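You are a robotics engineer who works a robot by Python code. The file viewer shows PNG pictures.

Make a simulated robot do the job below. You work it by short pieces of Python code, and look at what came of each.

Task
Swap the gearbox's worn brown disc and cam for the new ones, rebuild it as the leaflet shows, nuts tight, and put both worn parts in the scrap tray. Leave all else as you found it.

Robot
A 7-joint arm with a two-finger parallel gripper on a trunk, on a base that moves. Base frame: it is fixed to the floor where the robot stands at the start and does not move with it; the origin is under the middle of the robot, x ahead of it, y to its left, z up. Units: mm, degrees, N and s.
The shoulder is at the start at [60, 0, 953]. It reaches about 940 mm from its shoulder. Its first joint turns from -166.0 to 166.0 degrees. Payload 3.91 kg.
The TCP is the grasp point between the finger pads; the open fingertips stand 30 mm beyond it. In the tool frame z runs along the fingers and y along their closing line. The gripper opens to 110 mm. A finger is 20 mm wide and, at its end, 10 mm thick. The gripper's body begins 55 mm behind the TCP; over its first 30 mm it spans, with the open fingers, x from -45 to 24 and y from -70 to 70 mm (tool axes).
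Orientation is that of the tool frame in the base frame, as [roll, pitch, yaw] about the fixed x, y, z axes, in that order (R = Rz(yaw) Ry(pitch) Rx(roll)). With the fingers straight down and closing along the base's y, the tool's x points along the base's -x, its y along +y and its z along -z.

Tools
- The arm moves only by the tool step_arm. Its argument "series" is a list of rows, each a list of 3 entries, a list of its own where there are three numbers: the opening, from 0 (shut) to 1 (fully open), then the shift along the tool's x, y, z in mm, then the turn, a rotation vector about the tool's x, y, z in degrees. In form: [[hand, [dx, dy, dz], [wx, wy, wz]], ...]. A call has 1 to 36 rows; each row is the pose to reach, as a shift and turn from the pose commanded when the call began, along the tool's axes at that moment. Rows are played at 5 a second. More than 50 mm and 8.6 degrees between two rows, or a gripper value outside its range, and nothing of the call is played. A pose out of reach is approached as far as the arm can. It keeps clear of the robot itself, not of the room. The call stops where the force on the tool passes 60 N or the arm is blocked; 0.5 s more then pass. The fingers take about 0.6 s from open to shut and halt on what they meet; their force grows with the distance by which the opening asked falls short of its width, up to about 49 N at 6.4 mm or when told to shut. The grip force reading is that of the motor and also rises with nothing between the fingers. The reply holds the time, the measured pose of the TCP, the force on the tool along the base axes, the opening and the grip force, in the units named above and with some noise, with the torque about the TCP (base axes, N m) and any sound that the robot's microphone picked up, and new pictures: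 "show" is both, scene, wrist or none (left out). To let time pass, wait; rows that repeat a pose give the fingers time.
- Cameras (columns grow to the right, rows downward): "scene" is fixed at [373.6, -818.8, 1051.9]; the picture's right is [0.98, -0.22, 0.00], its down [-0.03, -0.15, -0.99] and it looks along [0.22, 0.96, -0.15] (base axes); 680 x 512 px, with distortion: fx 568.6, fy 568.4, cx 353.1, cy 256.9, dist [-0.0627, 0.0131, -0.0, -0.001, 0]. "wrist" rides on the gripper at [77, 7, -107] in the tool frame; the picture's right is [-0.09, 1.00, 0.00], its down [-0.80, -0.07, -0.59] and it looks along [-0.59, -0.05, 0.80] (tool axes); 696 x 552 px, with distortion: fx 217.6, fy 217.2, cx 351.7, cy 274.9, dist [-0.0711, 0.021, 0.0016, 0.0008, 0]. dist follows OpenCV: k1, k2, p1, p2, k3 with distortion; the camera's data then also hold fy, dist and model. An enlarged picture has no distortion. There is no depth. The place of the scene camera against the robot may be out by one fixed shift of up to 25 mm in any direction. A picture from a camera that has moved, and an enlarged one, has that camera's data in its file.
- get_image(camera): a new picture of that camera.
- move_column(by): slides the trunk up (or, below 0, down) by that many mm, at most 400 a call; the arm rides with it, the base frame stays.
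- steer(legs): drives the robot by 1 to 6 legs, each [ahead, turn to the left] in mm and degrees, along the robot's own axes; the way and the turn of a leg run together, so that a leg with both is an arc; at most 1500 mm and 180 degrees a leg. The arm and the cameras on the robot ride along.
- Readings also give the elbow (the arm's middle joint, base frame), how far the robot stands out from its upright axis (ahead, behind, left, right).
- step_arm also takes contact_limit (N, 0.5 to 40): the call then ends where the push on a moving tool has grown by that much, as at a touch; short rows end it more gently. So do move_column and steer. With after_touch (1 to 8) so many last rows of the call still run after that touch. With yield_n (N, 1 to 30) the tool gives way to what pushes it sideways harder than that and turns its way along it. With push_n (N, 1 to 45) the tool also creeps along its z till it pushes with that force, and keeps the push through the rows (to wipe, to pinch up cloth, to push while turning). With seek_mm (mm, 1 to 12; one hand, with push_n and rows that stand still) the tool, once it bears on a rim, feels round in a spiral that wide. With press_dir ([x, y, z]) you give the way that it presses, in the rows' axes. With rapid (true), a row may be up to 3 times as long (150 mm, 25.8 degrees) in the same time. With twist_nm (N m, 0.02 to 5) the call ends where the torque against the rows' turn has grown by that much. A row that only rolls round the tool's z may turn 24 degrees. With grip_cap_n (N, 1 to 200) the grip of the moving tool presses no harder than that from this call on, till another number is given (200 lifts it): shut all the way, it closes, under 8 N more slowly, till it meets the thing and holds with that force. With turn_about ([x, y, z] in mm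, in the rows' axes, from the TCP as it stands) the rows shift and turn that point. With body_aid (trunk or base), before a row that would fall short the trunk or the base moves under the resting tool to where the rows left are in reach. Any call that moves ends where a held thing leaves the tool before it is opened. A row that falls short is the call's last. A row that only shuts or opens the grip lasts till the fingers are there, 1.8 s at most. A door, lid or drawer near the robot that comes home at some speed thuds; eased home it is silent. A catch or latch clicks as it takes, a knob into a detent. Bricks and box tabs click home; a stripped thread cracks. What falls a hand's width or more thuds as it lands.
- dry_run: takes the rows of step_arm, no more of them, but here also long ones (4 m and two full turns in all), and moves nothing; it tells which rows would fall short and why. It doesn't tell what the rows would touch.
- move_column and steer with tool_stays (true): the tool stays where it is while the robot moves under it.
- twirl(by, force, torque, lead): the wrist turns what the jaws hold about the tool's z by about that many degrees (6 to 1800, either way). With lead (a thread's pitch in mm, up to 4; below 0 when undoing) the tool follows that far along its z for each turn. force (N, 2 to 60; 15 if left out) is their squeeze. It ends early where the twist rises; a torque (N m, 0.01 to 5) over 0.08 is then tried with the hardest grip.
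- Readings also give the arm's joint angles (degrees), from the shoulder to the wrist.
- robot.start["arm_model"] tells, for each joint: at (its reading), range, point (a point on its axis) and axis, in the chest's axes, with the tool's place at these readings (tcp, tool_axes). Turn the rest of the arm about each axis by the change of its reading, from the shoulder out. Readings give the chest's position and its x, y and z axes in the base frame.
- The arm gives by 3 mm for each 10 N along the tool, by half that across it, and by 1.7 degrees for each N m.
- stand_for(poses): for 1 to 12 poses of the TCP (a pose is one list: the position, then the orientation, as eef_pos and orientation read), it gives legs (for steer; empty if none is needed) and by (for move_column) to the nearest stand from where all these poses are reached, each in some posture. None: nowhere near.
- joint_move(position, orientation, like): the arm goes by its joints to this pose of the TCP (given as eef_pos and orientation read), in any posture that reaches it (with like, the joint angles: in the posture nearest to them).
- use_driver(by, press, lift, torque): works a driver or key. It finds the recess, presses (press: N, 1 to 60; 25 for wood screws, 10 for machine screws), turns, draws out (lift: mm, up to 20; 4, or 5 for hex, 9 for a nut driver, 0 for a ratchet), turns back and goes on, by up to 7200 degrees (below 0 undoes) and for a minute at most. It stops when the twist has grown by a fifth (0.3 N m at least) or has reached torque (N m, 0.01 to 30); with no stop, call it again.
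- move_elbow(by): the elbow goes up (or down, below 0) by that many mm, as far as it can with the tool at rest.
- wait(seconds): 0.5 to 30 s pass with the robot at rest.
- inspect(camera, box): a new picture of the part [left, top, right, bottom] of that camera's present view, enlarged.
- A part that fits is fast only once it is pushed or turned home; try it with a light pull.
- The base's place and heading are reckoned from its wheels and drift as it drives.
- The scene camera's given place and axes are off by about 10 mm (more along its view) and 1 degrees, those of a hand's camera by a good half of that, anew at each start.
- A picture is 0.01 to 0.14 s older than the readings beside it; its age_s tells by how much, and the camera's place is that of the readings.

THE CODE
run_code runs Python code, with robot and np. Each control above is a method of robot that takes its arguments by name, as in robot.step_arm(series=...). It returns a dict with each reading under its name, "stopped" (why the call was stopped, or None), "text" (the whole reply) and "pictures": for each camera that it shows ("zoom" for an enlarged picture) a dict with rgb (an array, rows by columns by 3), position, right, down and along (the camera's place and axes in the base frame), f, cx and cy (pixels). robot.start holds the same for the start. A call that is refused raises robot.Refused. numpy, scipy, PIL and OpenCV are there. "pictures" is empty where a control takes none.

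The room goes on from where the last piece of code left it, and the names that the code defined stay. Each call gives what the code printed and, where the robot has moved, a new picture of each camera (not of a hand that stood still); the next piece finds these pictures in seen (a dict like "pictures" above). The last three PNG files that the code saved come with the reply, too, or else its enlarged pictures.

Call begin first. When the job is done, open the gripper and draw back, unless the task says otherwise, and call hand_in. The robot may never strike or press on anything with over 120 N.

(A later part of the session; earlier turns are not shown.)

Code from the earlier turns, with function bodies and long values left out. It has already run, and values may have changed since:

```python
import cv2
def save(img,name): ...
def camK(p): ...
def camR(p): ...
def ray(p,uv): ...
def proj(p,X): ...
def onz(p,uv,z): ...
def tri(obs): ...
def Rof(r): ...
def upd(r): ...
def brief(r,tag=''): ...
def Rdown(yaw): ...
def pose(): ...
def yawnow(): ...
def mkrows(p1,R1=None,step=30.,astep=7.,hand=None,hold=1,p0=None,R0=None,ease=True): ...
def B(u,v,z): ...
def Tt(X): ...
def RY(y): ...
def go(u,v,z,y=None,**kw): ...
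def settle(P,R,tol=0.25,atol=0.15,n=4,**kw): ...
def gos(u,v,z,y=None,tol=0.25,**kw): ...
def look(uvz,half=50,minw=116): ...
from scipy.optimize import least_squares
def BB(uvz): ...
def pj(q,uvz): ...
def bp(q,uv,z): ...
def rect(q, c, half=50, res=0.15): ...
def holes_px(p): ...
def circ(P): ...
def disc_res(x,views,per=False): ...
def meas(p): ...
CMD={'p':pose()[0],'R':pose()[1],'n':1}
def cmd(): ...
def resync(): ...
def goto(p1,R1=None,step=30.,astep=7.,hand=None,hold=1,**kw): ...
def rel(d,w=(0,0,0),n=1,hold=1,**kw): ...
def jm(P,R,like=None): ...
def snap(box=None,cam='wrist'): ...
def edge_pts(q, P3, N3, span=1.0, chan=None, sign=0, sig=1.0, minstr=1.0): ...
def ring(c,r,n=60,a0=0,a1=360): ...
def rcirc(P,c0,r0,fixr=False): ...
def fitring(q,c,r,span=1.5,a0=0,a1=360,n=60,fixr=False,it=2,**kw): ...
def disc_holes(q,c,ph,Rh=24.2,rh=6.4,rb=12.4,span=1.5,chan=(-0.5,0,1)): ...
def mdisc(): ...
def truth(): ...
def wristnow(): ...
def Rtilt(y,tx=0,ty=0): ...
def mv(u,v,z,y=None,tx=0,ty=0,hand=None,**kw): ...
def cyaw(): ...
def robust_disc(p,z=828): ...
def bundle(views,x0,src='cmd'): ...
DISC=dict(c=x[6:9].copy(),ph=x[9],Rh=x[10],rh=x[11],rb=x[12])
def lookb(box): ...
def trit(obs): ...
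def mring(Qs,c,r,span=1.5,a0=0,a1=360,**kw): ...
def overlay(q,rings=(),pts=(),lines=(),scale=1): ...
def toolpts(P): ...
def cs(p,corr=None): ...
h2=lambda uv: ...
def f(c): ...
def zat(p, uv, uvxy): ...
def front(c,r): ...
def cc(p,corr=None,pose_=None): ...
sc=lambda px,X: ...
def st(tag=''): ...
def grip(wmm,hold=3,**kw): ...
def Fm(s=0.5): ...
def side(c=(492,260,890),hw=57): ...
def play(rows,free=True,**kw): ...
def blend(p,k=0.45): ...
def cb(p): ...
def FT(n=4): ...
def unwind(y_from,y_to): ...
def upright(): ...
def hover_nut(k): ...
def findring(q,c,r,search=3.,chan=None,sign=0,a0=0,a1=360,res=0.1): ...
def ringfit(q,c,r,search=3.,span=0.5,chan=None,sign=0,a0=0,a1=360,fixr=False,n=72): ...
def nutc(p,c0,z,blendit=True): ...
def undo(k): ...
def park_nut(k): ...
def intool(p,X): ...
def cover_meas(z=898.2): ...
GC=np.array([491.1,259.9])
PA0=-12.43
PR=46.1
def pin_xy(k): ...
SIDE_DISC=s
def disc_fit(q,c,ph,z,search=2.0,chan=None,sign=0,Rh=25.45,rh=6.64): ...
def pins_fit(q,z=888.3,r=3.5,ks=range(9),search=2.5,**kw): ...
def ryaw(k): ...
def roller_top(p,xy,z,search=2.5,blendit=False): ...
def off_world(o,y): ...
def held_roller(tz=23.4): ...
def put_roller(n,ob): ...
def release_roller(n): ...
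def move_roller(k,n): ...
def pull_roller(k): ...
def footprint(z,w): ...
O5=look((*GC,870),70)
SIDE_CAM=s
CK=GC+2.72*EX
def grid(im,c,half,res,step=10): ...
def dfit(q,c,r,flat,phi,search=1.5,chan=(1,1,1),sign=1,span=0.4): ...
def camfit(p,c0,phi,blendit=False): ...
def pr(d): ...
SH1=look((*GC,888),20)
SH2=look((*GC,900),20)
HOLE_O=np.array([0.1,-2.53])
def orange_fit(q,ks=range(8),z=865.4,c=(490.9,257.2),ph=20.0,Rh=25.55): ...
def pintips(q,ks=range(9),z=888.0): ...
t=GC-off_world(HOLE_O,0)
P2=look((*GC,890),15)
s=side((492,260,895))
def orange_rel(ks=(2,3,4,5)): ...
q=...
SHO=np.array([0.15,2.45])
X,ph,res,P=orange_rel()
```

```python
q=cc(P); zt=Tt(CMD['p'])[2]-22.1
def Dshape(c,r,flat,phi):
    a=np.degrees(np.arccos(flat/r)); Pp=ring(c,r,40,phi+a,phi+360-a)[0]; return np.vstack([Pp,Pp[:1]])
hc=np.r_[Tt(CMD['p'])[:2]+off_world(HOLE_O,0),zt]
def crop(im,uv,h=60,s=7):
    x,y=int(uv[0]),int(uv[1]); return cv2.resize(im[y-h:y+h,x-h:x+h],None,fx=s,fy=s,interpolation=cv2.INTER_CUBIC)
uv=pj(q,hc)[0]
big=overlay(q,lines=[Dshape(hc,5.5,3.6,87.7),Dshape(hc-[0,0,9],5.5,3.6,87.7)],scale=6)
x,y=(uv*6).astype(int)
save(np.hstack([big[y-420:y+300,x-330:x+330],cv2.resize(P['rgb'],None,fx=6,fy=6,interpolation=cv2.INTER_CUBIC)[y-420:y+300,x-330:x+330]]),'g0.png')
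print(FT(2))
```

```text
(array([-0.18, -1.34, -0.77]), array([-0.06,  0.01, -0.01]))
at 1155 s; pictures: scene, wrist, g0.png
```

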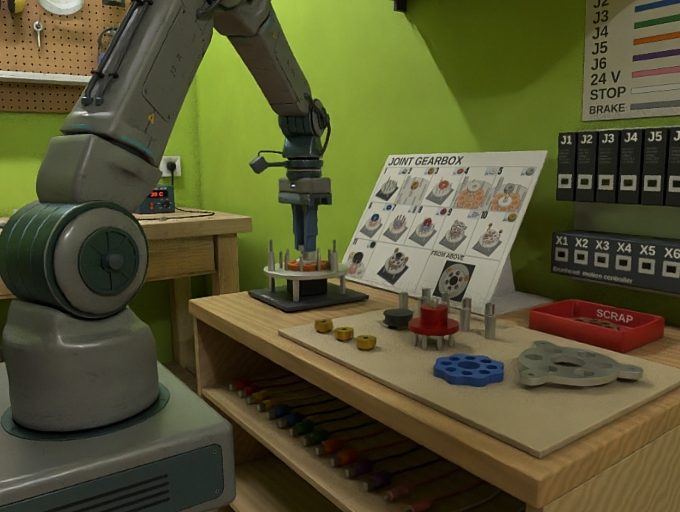

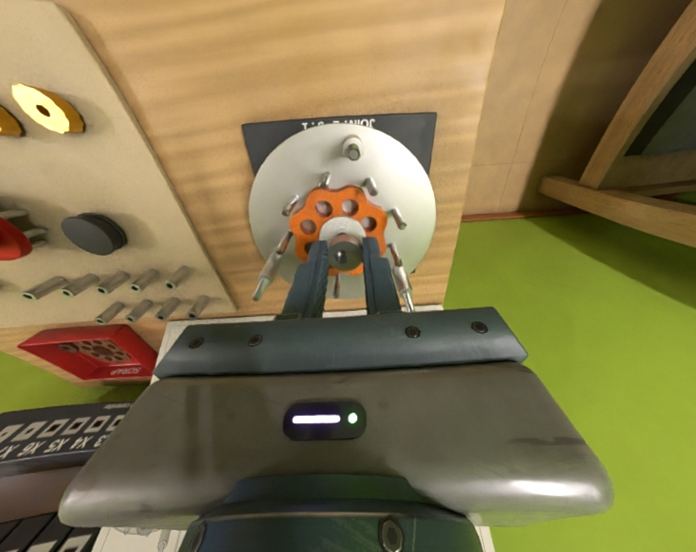

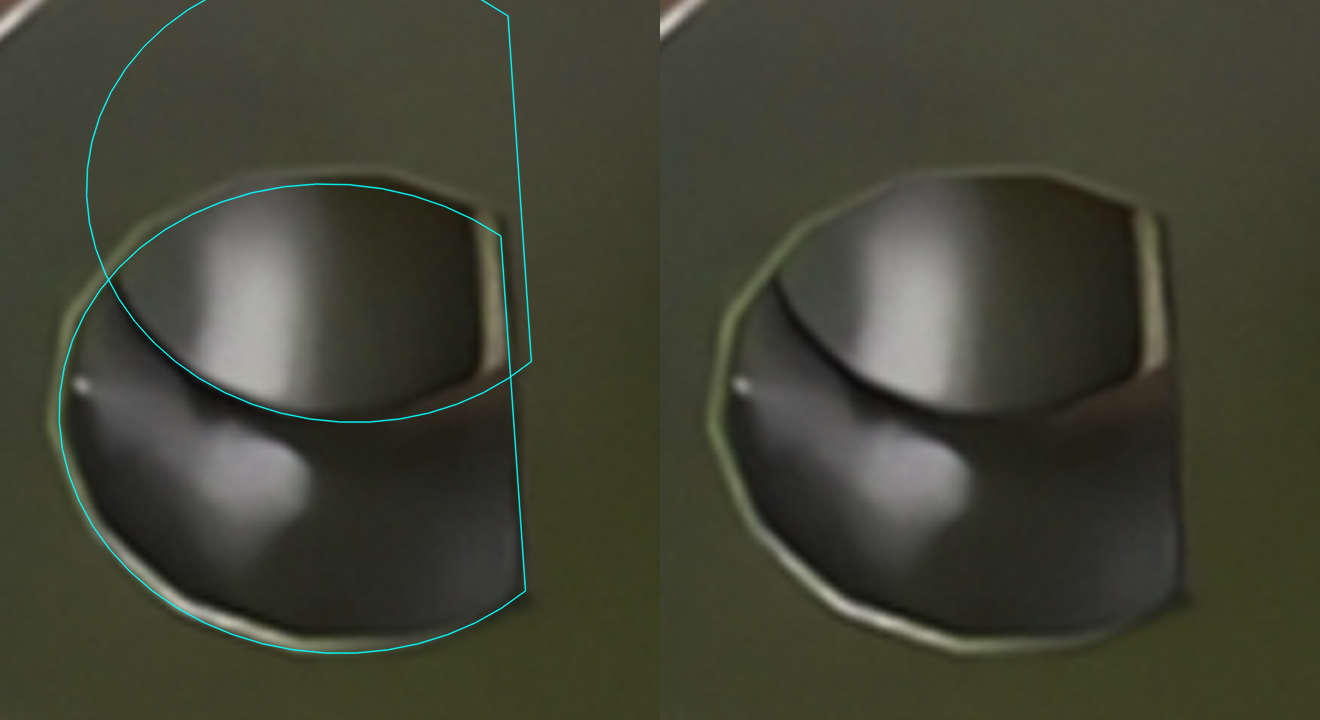

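```python
r=rel((0.0,-0.55,1.0))
X,ph,res,P=orange_rel(); print(X,X[:2]+SHO-(Tt(CMD['p'])[:2]+off_world(HOLE_O,cyaw())))
r=rel((0,0,-7),n=14,contact_limit=3); st('down')
X,ph,res,P=orange_rel(); print(X,X[:2]+SHO-(Tt(CMD['p'])[:2]+off_world(HOLE_O,cyaw())))
save(P['rgb'],'g0.png')
```

```text
[491.13 256.48 866.56] [-0.34 -0.72]
down t 1158.6 uvz [492.57 261.85 913.5 ] cmd [491.72 262.18 913.  ] yaw -0.2 F [ 0.55 -0.23 -0.5 ] T [ 0.01 -0.03  0.  ] w 23.7 g 29.3 j7 36.6
[491.13 256.94 865.98] [-0.34 -0.26]
at 1159 s; pictures: scene, wrist, g0.png
```

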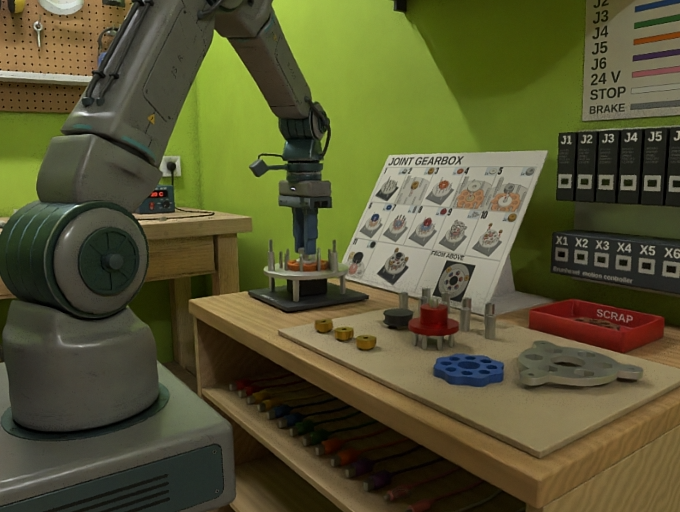

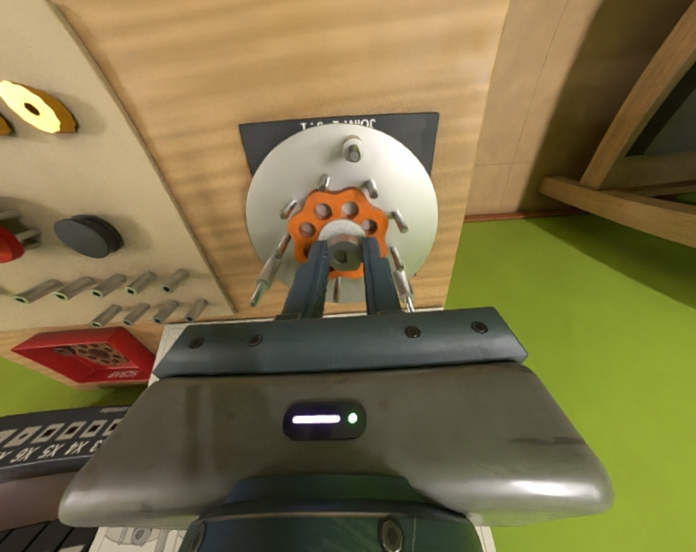

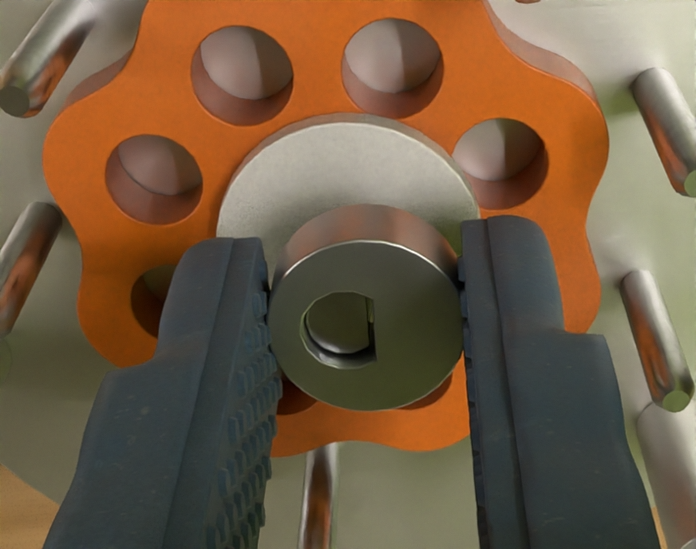

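```python
r=rel((-0.15,-0.1,-15),n=20,contact_limit=6); st('seat')
if r['stopped'] and Tt(pose()[0])[2]<904:
    r=rel((0,0,0.7)); r=grip(33); r=rel((0,0,25),n=8,contact_limit=4); st()
    r=go(*GC,960,0); r=go(GC[0]+65,GC[1],960,0,hand=1.0); r=mv(GC[0]+65,GC[1],950,0)
    O6=look((*GC,870),70); q=cb(O6); save(rect(q,(*GC,866.6),55,0.11),'g0.png')
    print(orange_fit(q,z=866.6)); print(ringfit(q,(*CK,880),12.4,2,0.4))
s=side((492,260,885)); save(np.vstack([SIDE_CAM['rgb'][130:400],s['rgb'][130:400]]),'g1.png')
```

```text
seat t 1163.3 uvz [490.67 262.23 902.6 ] cmd [491.62 262.11 902.59] yaw -0.2 F [0.27 0.64 1.2 ] T [-0.02 -0.02 -0.02] w 23.7 g 29.4 j7 36.8
   !! stopped in row 21: the force on the tool changed by as much as was asked; the commanded pose now lies on the row's line, as far along as the tool got
 t 1167.0 uvz [491.9  262.57 929.1 ] cmd [491.62 262.11 928.29] yaw -0.2 F [ 0.21  0.24 -0.3 ] T [-0.03 -0.01  0.  ] w 32.7 g 0.1 j7 36.3
(array([490.73, 257.16,  20.14,  25.56]), np.float64(0.03))
(array([490.84, 262.63, 880.  ]), np.float64(12.540758143489901), np.float64(0.081423786653545))
at 1170 s; pictures: scene, wrist, g0.png, g1.png
```

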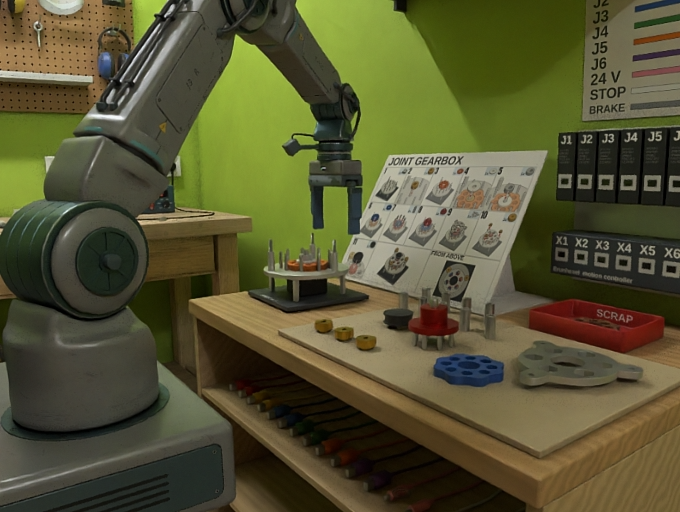

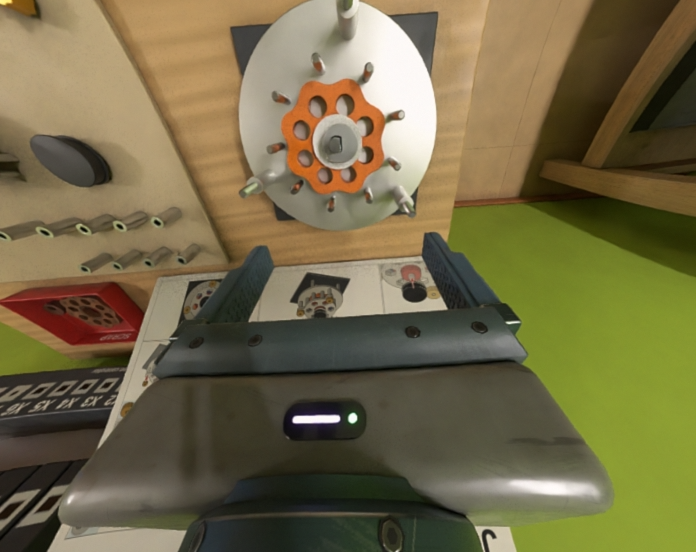

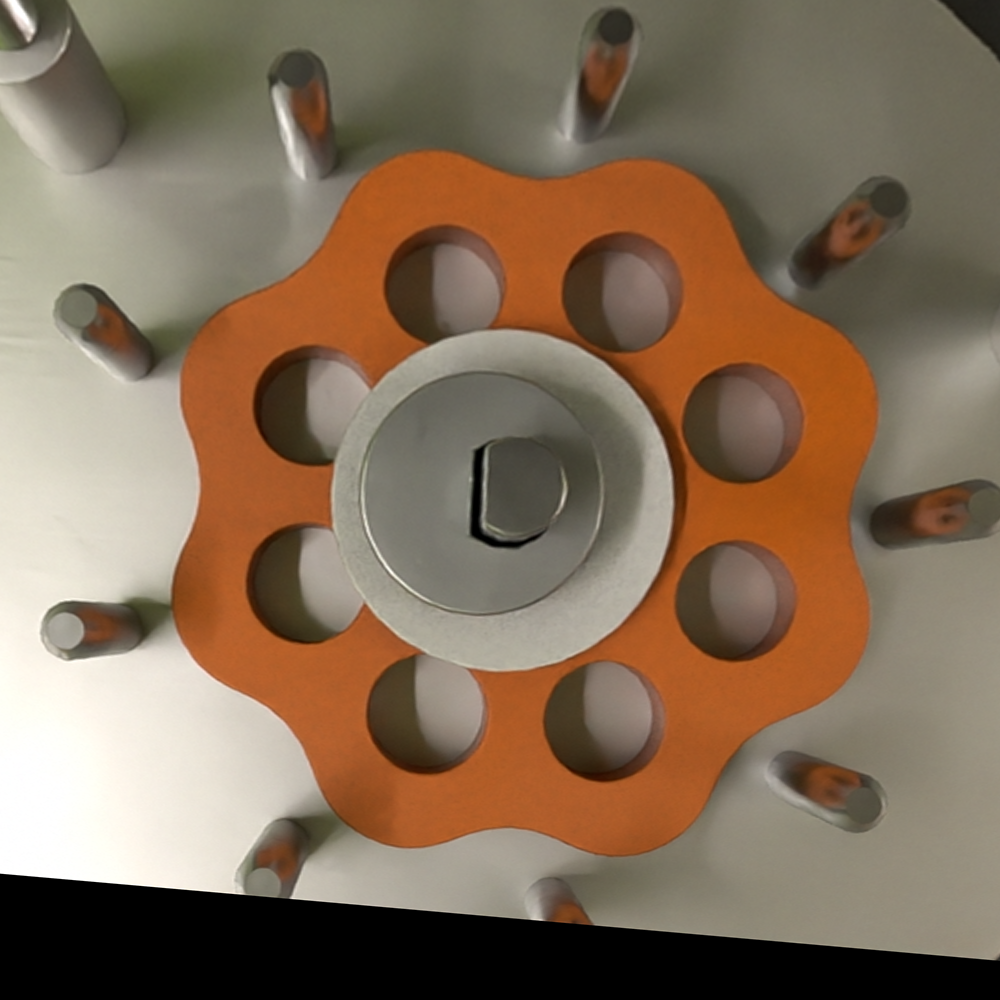

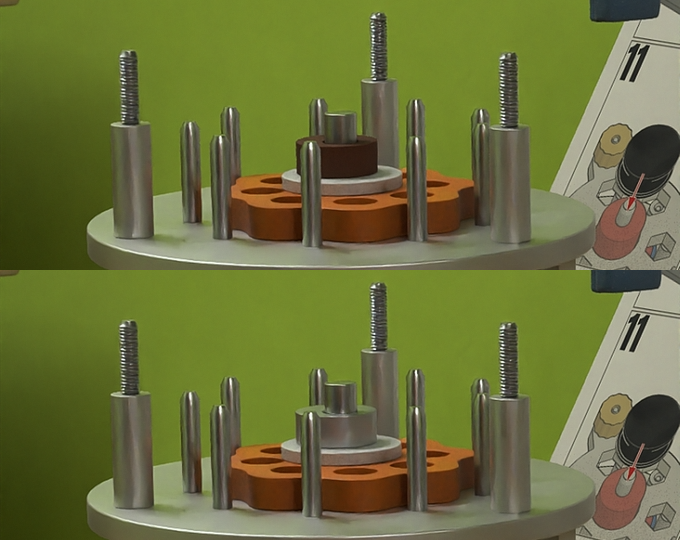

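```python
def blue_fit(q,c,ph,z,search=2.5,ks=range(8)):
    ks=np.array(list(ks)); H=[]
    for k in ks:
        a=np.radians(ph+45*k); H.append(ringfit(q,(c[0]+25.5*np.cos(a),c[1]+25.5*np.sin(a),z),6.66,search,0.4,chan=(-0.5,0,1),sign=1)[0][:2])
    H=np.array(H)
    f=lambda x:(H-x[:2]-x[3]*np.c_[np.cos(np.radians(x[2]+45*ks)),np.sin(np.radians(x[2]+45*ks))]).ravel()
    s=least_squares(f,[c[0],c[1],ph,25.5],loss='cauchy',f_scale=0.1); x=s.x
    cp_=Tt(q['position']); X=cp_+(np.r_[x[:2],z]-cp_)*25.5/x[3]
    return X,x[2],np.abs(s.fun).max().round(2)
YB=-74.15; db=np.array([np.cos(np.radians(YB+180)),np.sin(np.radians(YB+180))])
BT=DISC['c'][:2]+4.3*db
r=go(450,-100,985,-40,hand=88/110,step=25); r=go(*BT,930,YB,step=25); r=mv(*BT,862,YB,step=12); st()
p=look((*DISC['c'][:2],817),65); X,ph,res=blue_fit(cc(p),DISC['c'],-6.65,817); print(X,ph,res,intool(p,X))
save(overlay(cc(p),lines=footprint(817,88)),'g0.png')
```

```text
t 1177.1 uvz [ 420.52 -198.38  862.9 ] cmd [ 420.04 -198.52  862.  ] yaw -74.1 F [-0.69 -0.36 -0.2 ] T [-0.03  0.    0.  ] w 87.9 g 0.0 j7 39.0
[ 421.62 -203.72  816.18] -6.702683266836541 0.04 [-5.44  0.09 45.82]
at 1177 s; pictures: scene, wrist, g0.png
```

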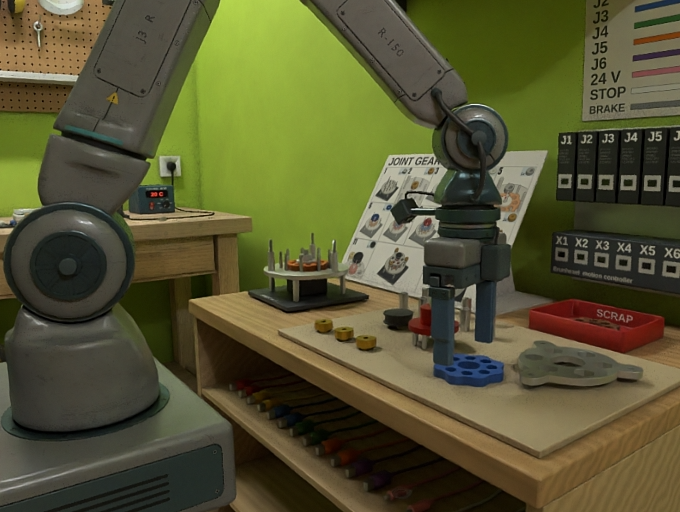

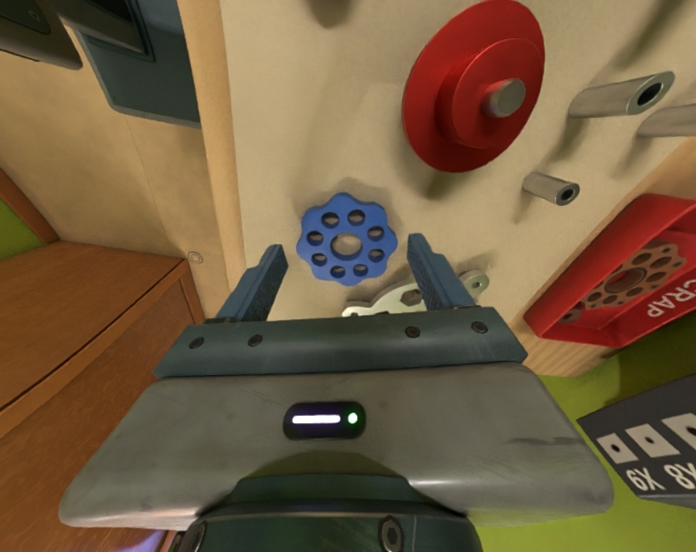

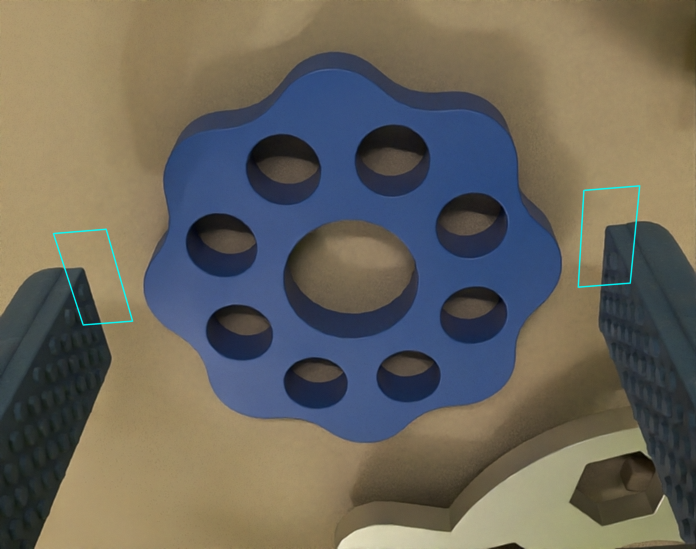

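```python
t=BT-0.6*db
r=go(*t,838.8,YB,step=1.5,contact_limit=3); st('down')
r=grip(0,hold=4,grip_cap_n=30); st('grip')
r=rel((0,0,30),n=6,contact_limit=6); st()
def blue_held():
    y=cyaw(); c0=Tt(CMD['p'])+np.r_[off_world((-4.6,0),y),-22]
    p=look(c0,62); X,ph,res=blue_fit(cc(p),c0,y+67.5,c0[2]); return intool(p,X),ph-y,res,p
o,dph,res,p=blue_held(); print(o,dph,res)
s=side(Tt(CMD['p'])-[0,0,25])
```

```text
down t 1180.6 uvz [ 420.83 -198.4   838.8 ] cmd [ 420.21 -199.1   838.8 ] yaw -74.2 F [-0.34  0.47 -1.  ] T [0.01 0.01 0.03] w 87.9 g 0.1 j7 37.8
grip t 1182.0 uvz [ 420.96 -198.35  838.4 ] cmd [ 420.21 -199.1   838.8 ] yaw -74.3 F [-0.13  0.05  0.18] T [ 0.03 -0.01  0.01] w 79.9 g 28.5 j7 37.7
 t 1183.6 uvz [ 420.39 -198.43  868.1 ] cmd [ 420.21 -199.1   868.8 ] yaw -74.3 F [-0.04 -0.09 -0.5 ] T [-0.   -0.01  0.01] w 79.9 g 28.8 j7 39.0
[-3.9   0.08 22.22] 67.29294297504607 0.11
at 1184 s; pictures: scene, wrist, 907_zoom.png, 908_zoom.png
```

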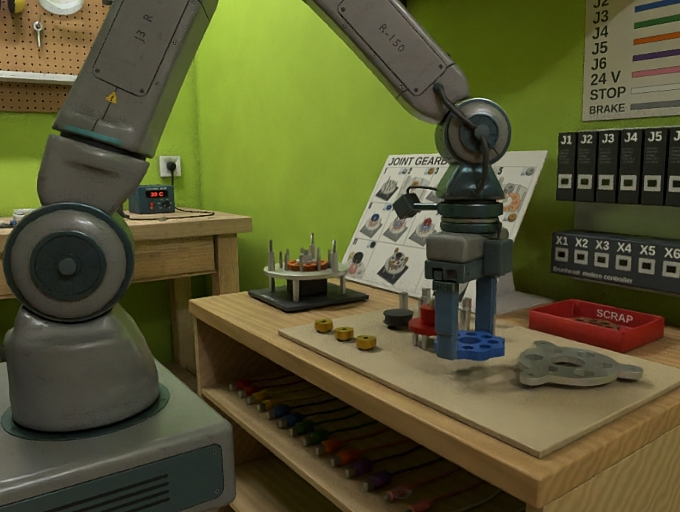

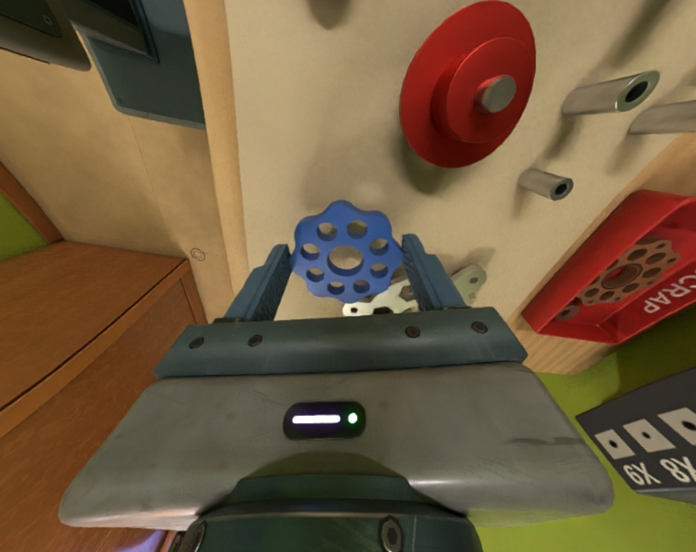

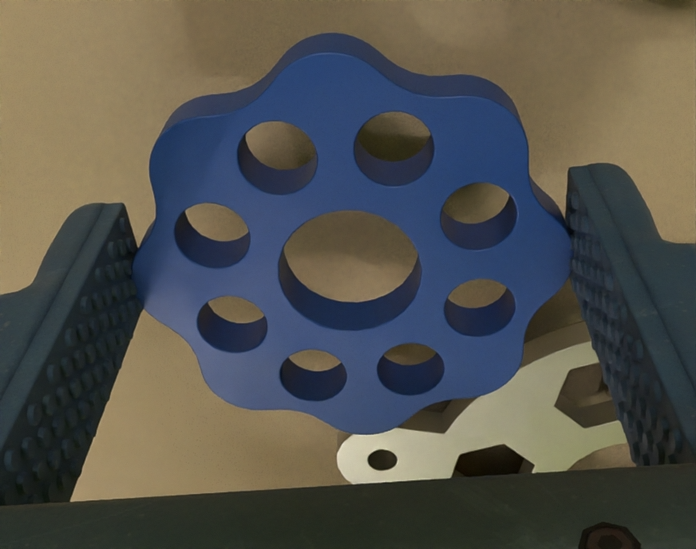

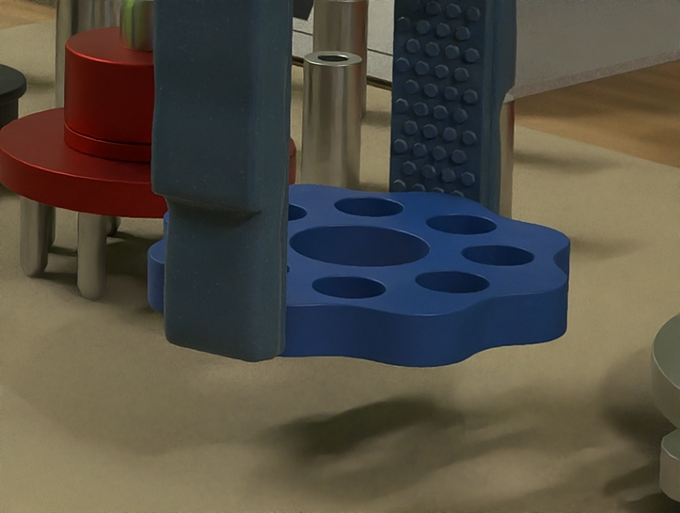

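```python
BO=o[:2].copy(); YD2=-92.23
q=cb(O6); xp,rs_=pintips(q,[0,1,2,3,4,6,8]); print(xp,rs_)
cK=ringfit(q,(*CK,880),12.4,2,0.4)[0]; CREL=cK[:2]-xp[:2]; print('cam rel pins',CREL,'orange rel pins',orange_fit(q,z=866.6)[0][:2]-xp[:2])
def pins_rel(ks,box_half=62,zc=885):
    P=look((*GC,zc),box_half); q=cc(P); x,res=pintips(q,ks); cp_=Tt(q['position'])
    X=cp_+(np.r_[x[:2],888.0]-cp_)*46.0/x[3]
    return X,x[2],res,P
t=GC+CREL-off_world(BO,YD2); print(t)
r=go(450,-100,985,YD2,step=20); r=go(*t,985,YD2,step=20); r=mv(*t,935,YD2,step=10); st()
X,ph,res,P=pins_rel([1,2,3,4]); print(X,ph,res)
o,dph,res,p=blue_held(); print(o,dph,res)
save(overlay(cc(P),[((*pin_xy(k),888),1.8) for k in range(9)]),'g0.png')
```

```text
[490.83 259.74 -12.36  46.1 ] [0.04 0.03 0.08 0.07 0.47 0.03 0.06]
cam rel pins [0.01 2.9 ] orange rel pins [-0.1  -2.58]
[491.18 266.69]
 t 1191.2 uvz [491.65 266.59 933.7 ] cmd [491.18 266.69 935.  ] yaw -92.1 F [ 0.02  1.08 -0.7 ] T [ 0.01 -0.   -0.03] w 79.9 g 28.2 j7 125.0
[491.15 259.28 888.36] -12.652288375561682 [0.01 0.02 0.03 0.01]
[-3.95  0.07 22.29] 67.31845856178013 0.46
at 1191 s; pictures: scene, wrist, g0.png
```

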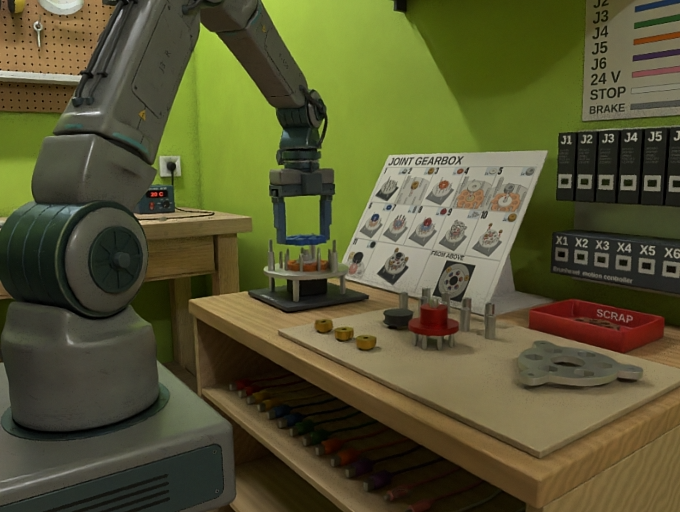

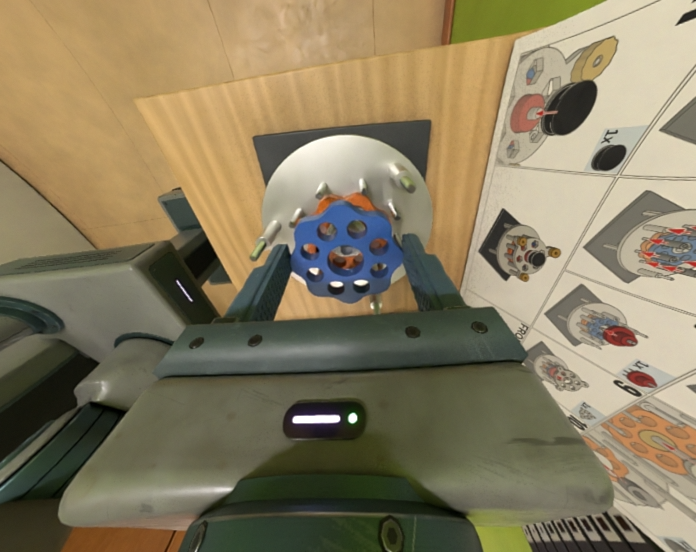

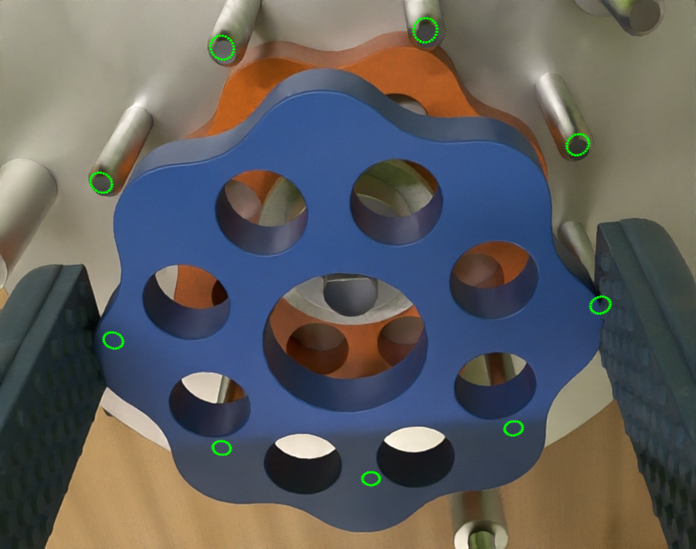

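```python
r=go(t[0],t[1]-0.3,913.5,YD2+0.0,step=1.5,contact_limit=3); st('down')
def disc_err():
    X,ph,res,P=pins_rel([1,2,3,4],zc=888)
    err=X[:2]+CREL-(Tt(CMD['p'])[:2]+off_world(BO,cyaw())); print('  ',X,ph.round(2),res,'err',err); return err,P
if not r['stopped']:
    for it in range(6):
        err,P=disc_err()
        if np.abs(err).max()<0.25: break
        r=rel((*(0.7*err),0))
    r=rel((0,0,-6),n=12,contact_limit=3); st('down')
    err,P=disc_err(); save(P['rgb'],'g0.png')
```

```text
down t 1194.6 uvz [490.47 266.87 913.1 ] cmd [491.18 266.39 913.5 ] yaw -92.1 F [-0.17  0.62  0.5 ] T [ 0.   -0.02  0.03] w 79.9 g 28.1 j7 125.0
   [490.99 259.31 888.16] -12.66 [0.03 0.03 0.11 0.05] err [-0.11 -0.29]
   [490.98 259.09 888.  ] -12.64 [0.03 0.04 0.11 0.05] err [-0.04 -0.3 ]
   [490.94 258.91 887.99] -12.63 [0.02 0.03 0.08 0.04] err [-0.05 -0.27]
   [490.59 259.98 887.11] -12.63 [0.04 0.69 0.1  0.07] err [-0.37  0.98]
   [491.09 259.95 887.43] -12.66 [0.02 0.06 0.11 0.04] err [0.39 0.27]
   [491.41 260.13 887.38] -12.64 [0.04 0.07 0.09 0.05] err [0.43 0.27]
down t 1199.2 uvz [491.82 267.5  911.9 ] cmd [491.36 266.85 911.9 ] yaw -92.1 F [-0.5  0.1 -0.6] T [-0.02  0.01 -0.02] w 79.9 g 28.5 j7 125.1
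   !! stopped in row 5: the force on the tool changed by as much as was asked; the commanded pose now lies on the row's line, as far along as the tool got
   [491.12 259.43 887.4 ] -12.64 [0.02 0.03 0.11 0.05] err [-0.16 -0.62]
at 1199 s; pictures: scene, wrist, g0.png
```

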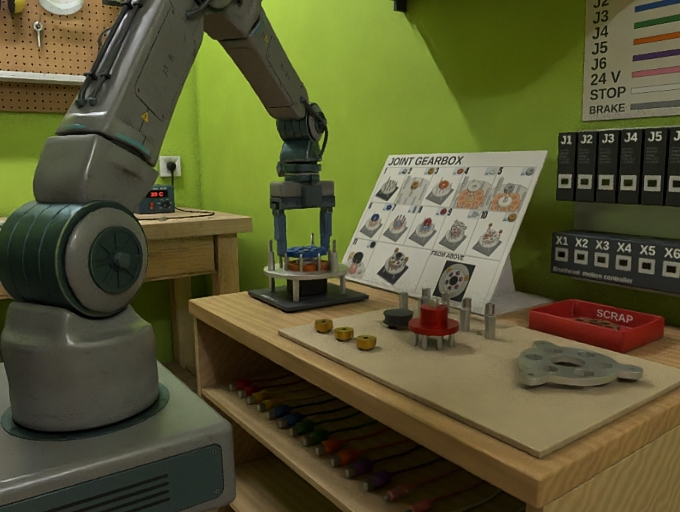

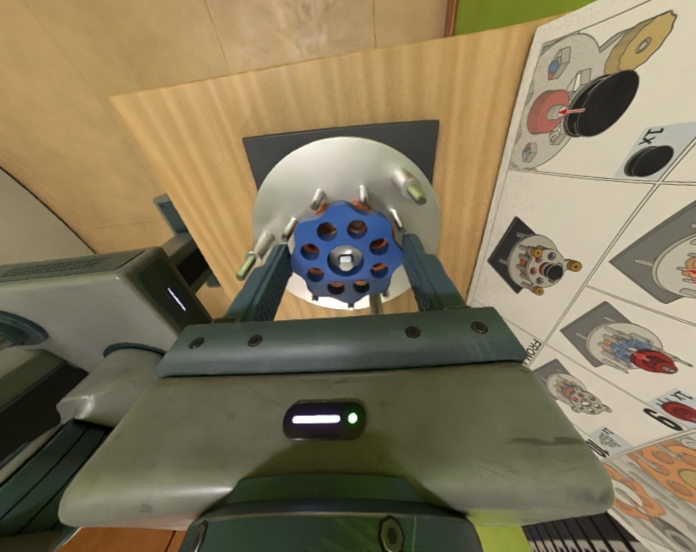

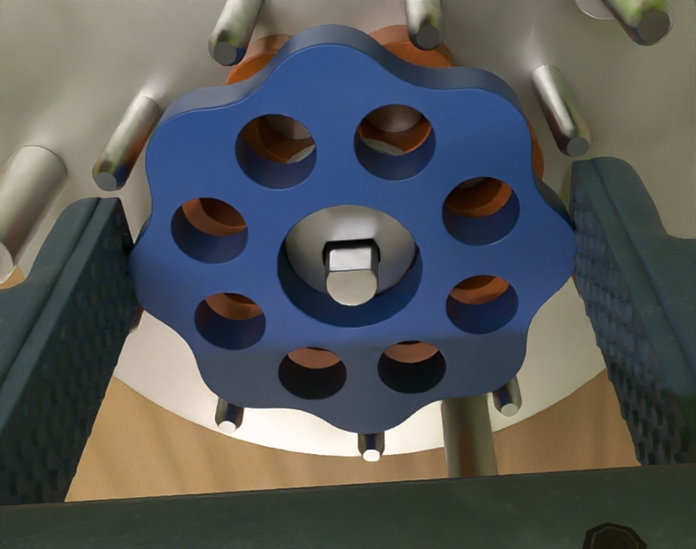

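```python
def disc_err(ks=(1,2,3,4,6,7,8)):
    X,ph,res,P=pins_rel(ks,zc=888)
    err=X[:2]+CREL-(Tt(CMD['p'])[:2]+off_world(BO,cyaw())); print('  ',X,ph.round(2),res,'err',err); return err,P
err,P=disc_err()
for it in range(4):
    r=rel((*(0.8*err),0.8))
    r=rel((0,0,-5),n=10,contact_limit=3); st('down')
    err,P=disc_err()
    if Tt(CMD['p'])[2]<909.5: break
save(P['rgb'],'g0.png')
```

```text
[491.1  259.3  887.03] -12.66 [0.1  0.05 0.15 0.14 0.07 0.01 0.03] err [-0.18 -0.75]
down t 1201.3 uvz [491.6  265.96 913.1 ] cmd [491.22 266.25 913.1 ] yaw -92.1 F [0.8  0.86 0.7 ] T [-0.02  0.04  0.  ] w 79.9 g 28.2 j7 124.9
   !! stopped in row 6: the force on the tool changed by as much as was asked; the commanded pose now lies on the row's line, as far along as the tool got
   [490.64 259.82 887.79] -12.61 [0.16 0.94 0.08 0.03 0.07 0.03 0.02] err [-0.5   0.36]
down t 1203.4 uvz [492.43 268.43 912.1 ] cmd [490.82 266.54 912.1 ] yaw -92.1 F [ 0.59 -0.14 -0.7 ] T [ 0.04 -0.02 -0.01] w 79.9 g 28.2 j7 124.9
   !! stopped in row 6: the force on the tool changed by as much as was asked; the commanded pose now lies on the row's line, as far along as the tool got
   [490.46 259.69 887.56] -12.67 [0.08 0.07 0.12 0.07 0.06 0.04 0.07] err [-0.28 -0.05]
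down t 1206.3 uvz [491.9  266.16 909.  ] cmd [490.6 266.5 907.9] yaw -92.1 F [ 0.64 -0.27  0.2 ] T [ 0.    0.   -0.01] w 79.9 g 28.6 j7 125.0
   [491.2  260.   885.63] -12.65 [0.08 0.21 0.08 0.05 0.26 0.07 0.1 ] err [0.69 0.3 ]
at 1206 s; pictures: scene, wrist, g0.png
```

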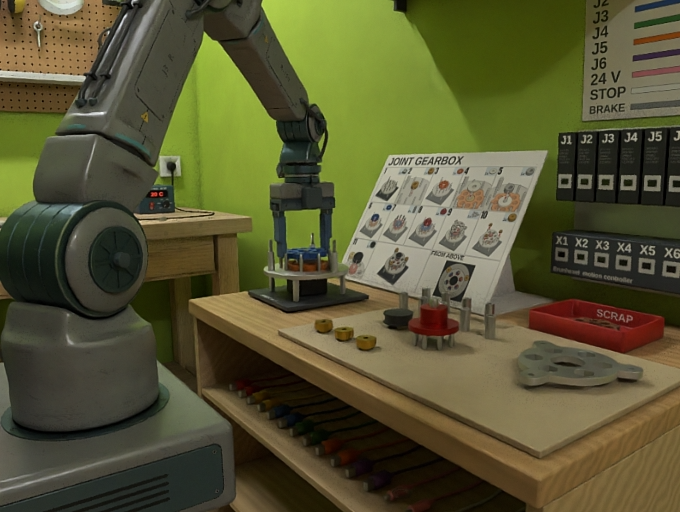

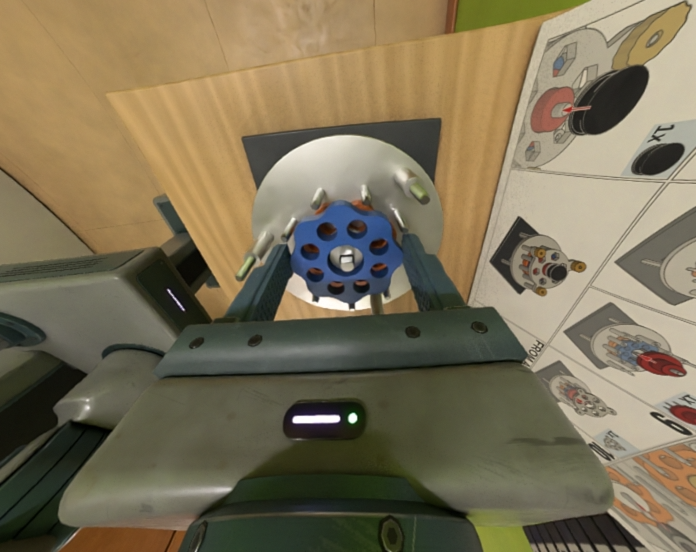

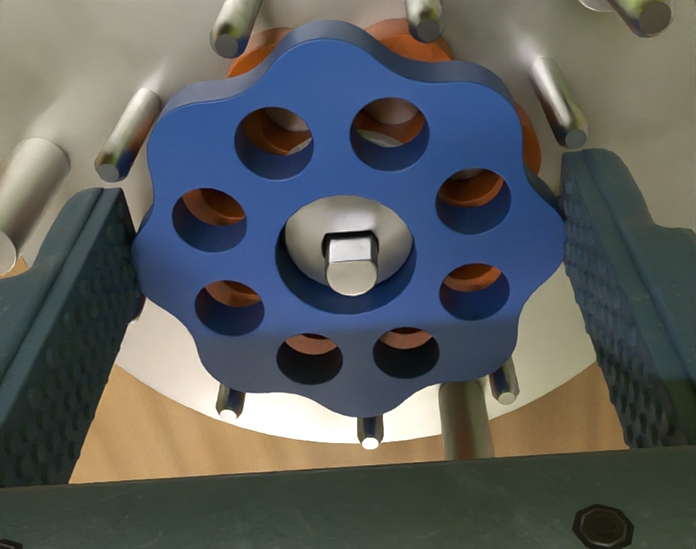

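```python
print(FT(2)); st()
o,dph,res,p=blue_held(); print(o,dph,res)
s=side((492,260,885)); save(cv2.resize(s['rgb'][150:400,140:540],None,fx=3,fy=3,interpolation=cv2.INTER_CUBIC),'g0.png')
```

```text
(array([ 0.48, -0.32, -0.39]), array([0.  , 0.  , 0.01]))
 t 1207.3 uvz [491.9  266.16 909.  ] cmd [490.6 266.5 907.9] yaw -92.1 F [ 0.37 -0.33 -0.58] T [-0.   -0.01  0.02] w 79.9 g 28.4 j7 125.0
[-3.86  0.1  22.12] 67.30634891967009 0.12
at 1207 s; pictures: scene, wrist, g0.png
```

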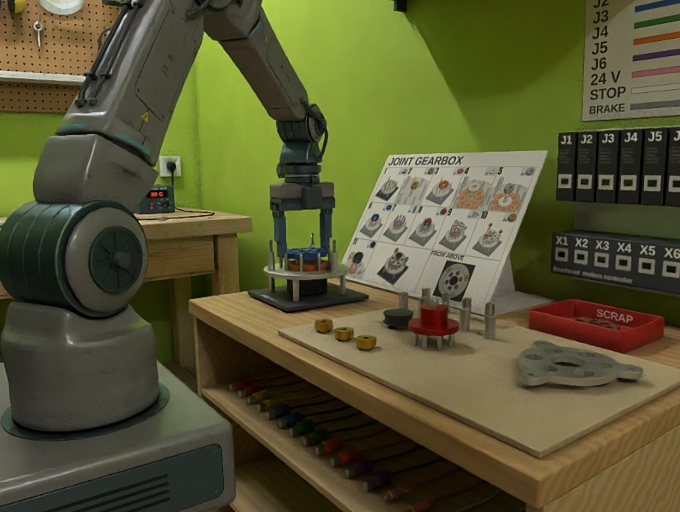

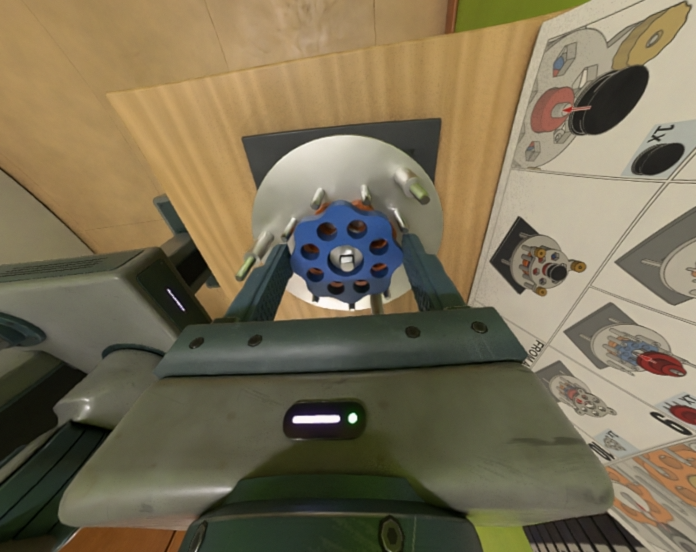

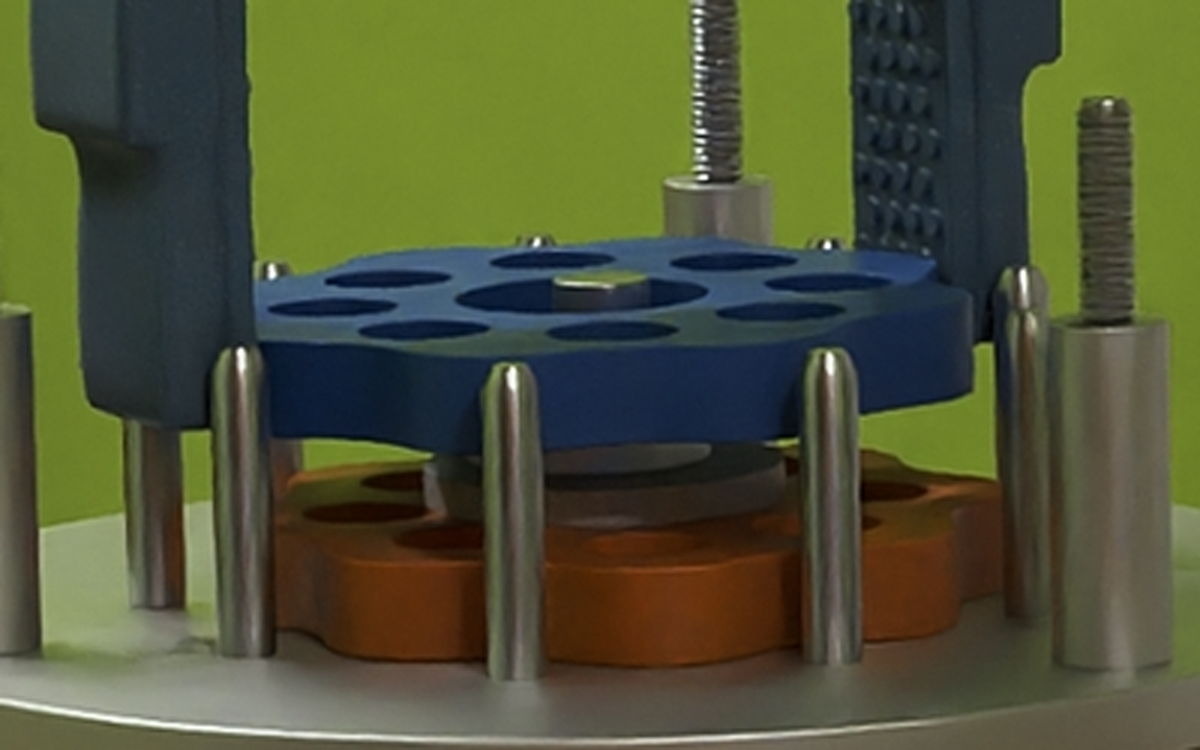

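```python
r=rel((0.3,0.1,-11),n=16,contact_limit=5); st('seat')
err,P=disc_err(); save(P['rgb'],'g0.png')
s=side((492,260,885)); save(np.vstack([SIDE_DISC['rgb'][130:400],s['rgb'][130:400]]),'g1.png')
```

```text
seat t 1210.5 uvz [490.78 267.61 903.2 ] cmd [490.72 266.54 903.19] yaw -92.1 F [0.97 0.24 1.1 ] T [0.01 0.01 0.02] w 79.9 g 28.7 j7 125.0
   !! stopped in row 13: the force on the tool changed by as much as was asked; the commanded pose now lies on the row's line, as far along as the tool got
   [490.99 259.17 887.78] -12.65 [0.13 3.07 0.05 0.04 0.08 3.   0.05] err [ 0.35 -0.57]
at 1210 s; pictures: scene, wrist, g0.png, g1.png
```

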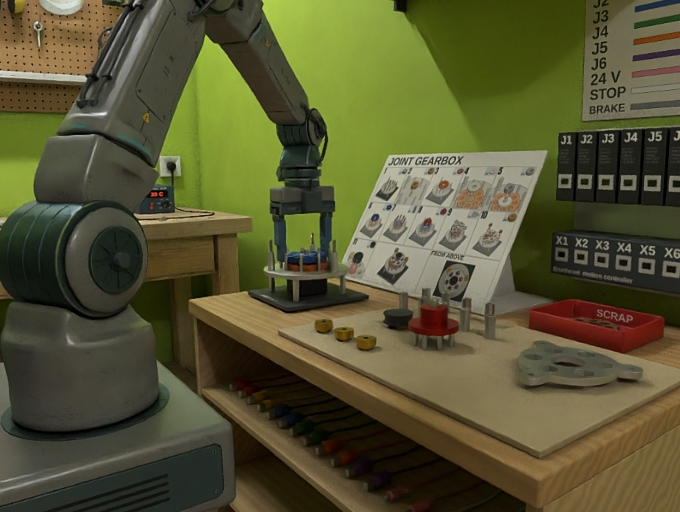

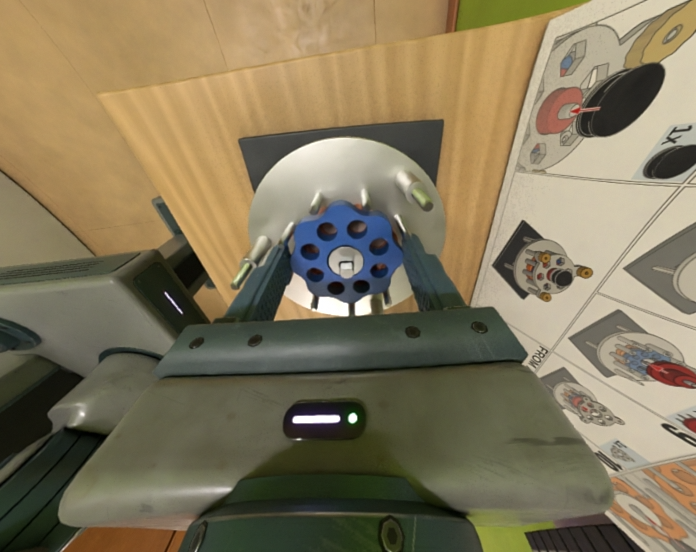

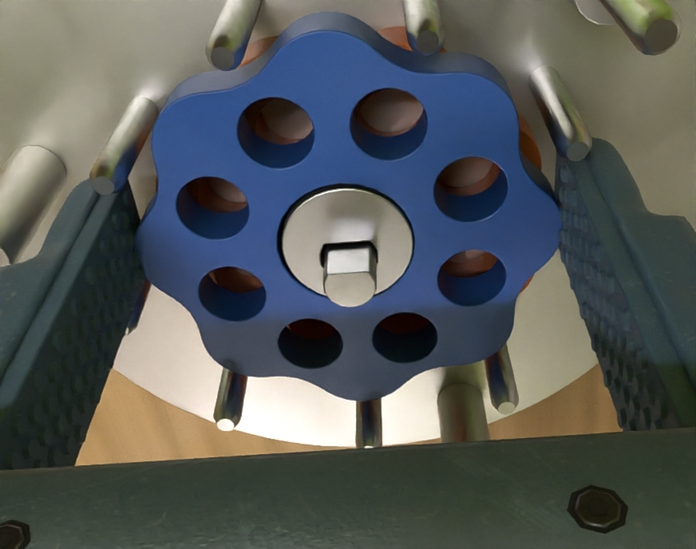

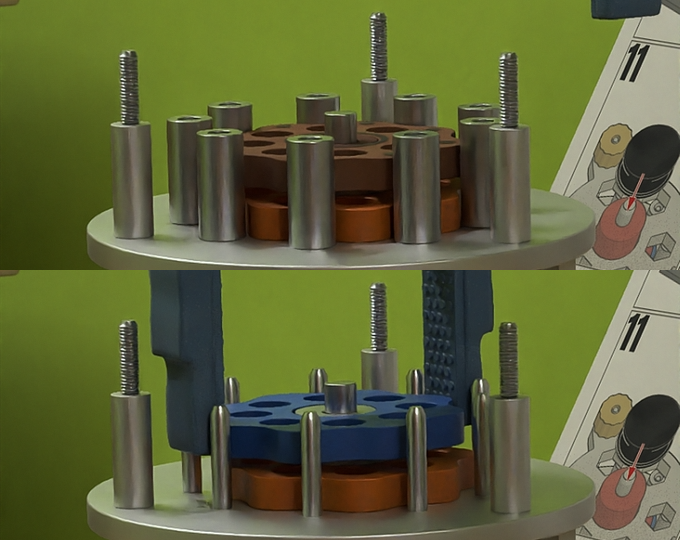

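```python
r=grip(86.5); st(); r=rel((0,0,48),n=20,contact_limit=4); st()
r=go(*GC,975,YD2); r=go(GC[0]+65,GC[1],975,0,hand=1.0); r=mv(GC[0]+65,GC[1],950,0)
O7=look((*GC,880),72); q=cb(O7)
xp,rs_=pintips(q,[0,1,2,3,4,6,7,8]); print(xp,rs_)
X,ph,res=blue_fit(q,GC+CREL,20,880); print(X,ph,res,X[:2]-xp[:2],ph-(xp[2]+32.5))
ov=dict(q); ov['rgb']=overlay(q,[((*(xp[:2]+46.0*np.array([np.cos(np.radians(xp[2]+40*k)),np.sin(np.radians(xp[2]+40*k))])),880),6.9) for k in range(9)])
save(rect(ov,(*GC,880),57,0.11),'g0.png')
```

```text
t 1211.4 uvz [492.58 265.98 902.8 ] cmd [490.72 266.54 903.19] yaw -92.1 F [ 0.1   0.06 -0.04] T [ 0.01 -0.01  0.01] w 86.2 g 0.0 j7 124.9
 t 1215.8 uvz [490.77 267.07 949.5 ] cmd [490.72 266.54 951.19] yaw -92.1 F [ 0.71 -0.63  0.5 ] T [0.01 0.02 0.01] w 86.2 g 0.0 j7 124.7
[491.19 260.23 -12.43  46.11] [0.03 0.23 0.06 0.07 0.02 0.06 0.05 0.02]
[490.83 263.51 881.1 ] 20.513513894539017 0.03 [-0.36  3.28] 0.44189955591333074
at 1221 s; pictures: scene, wrist, g0.png
```

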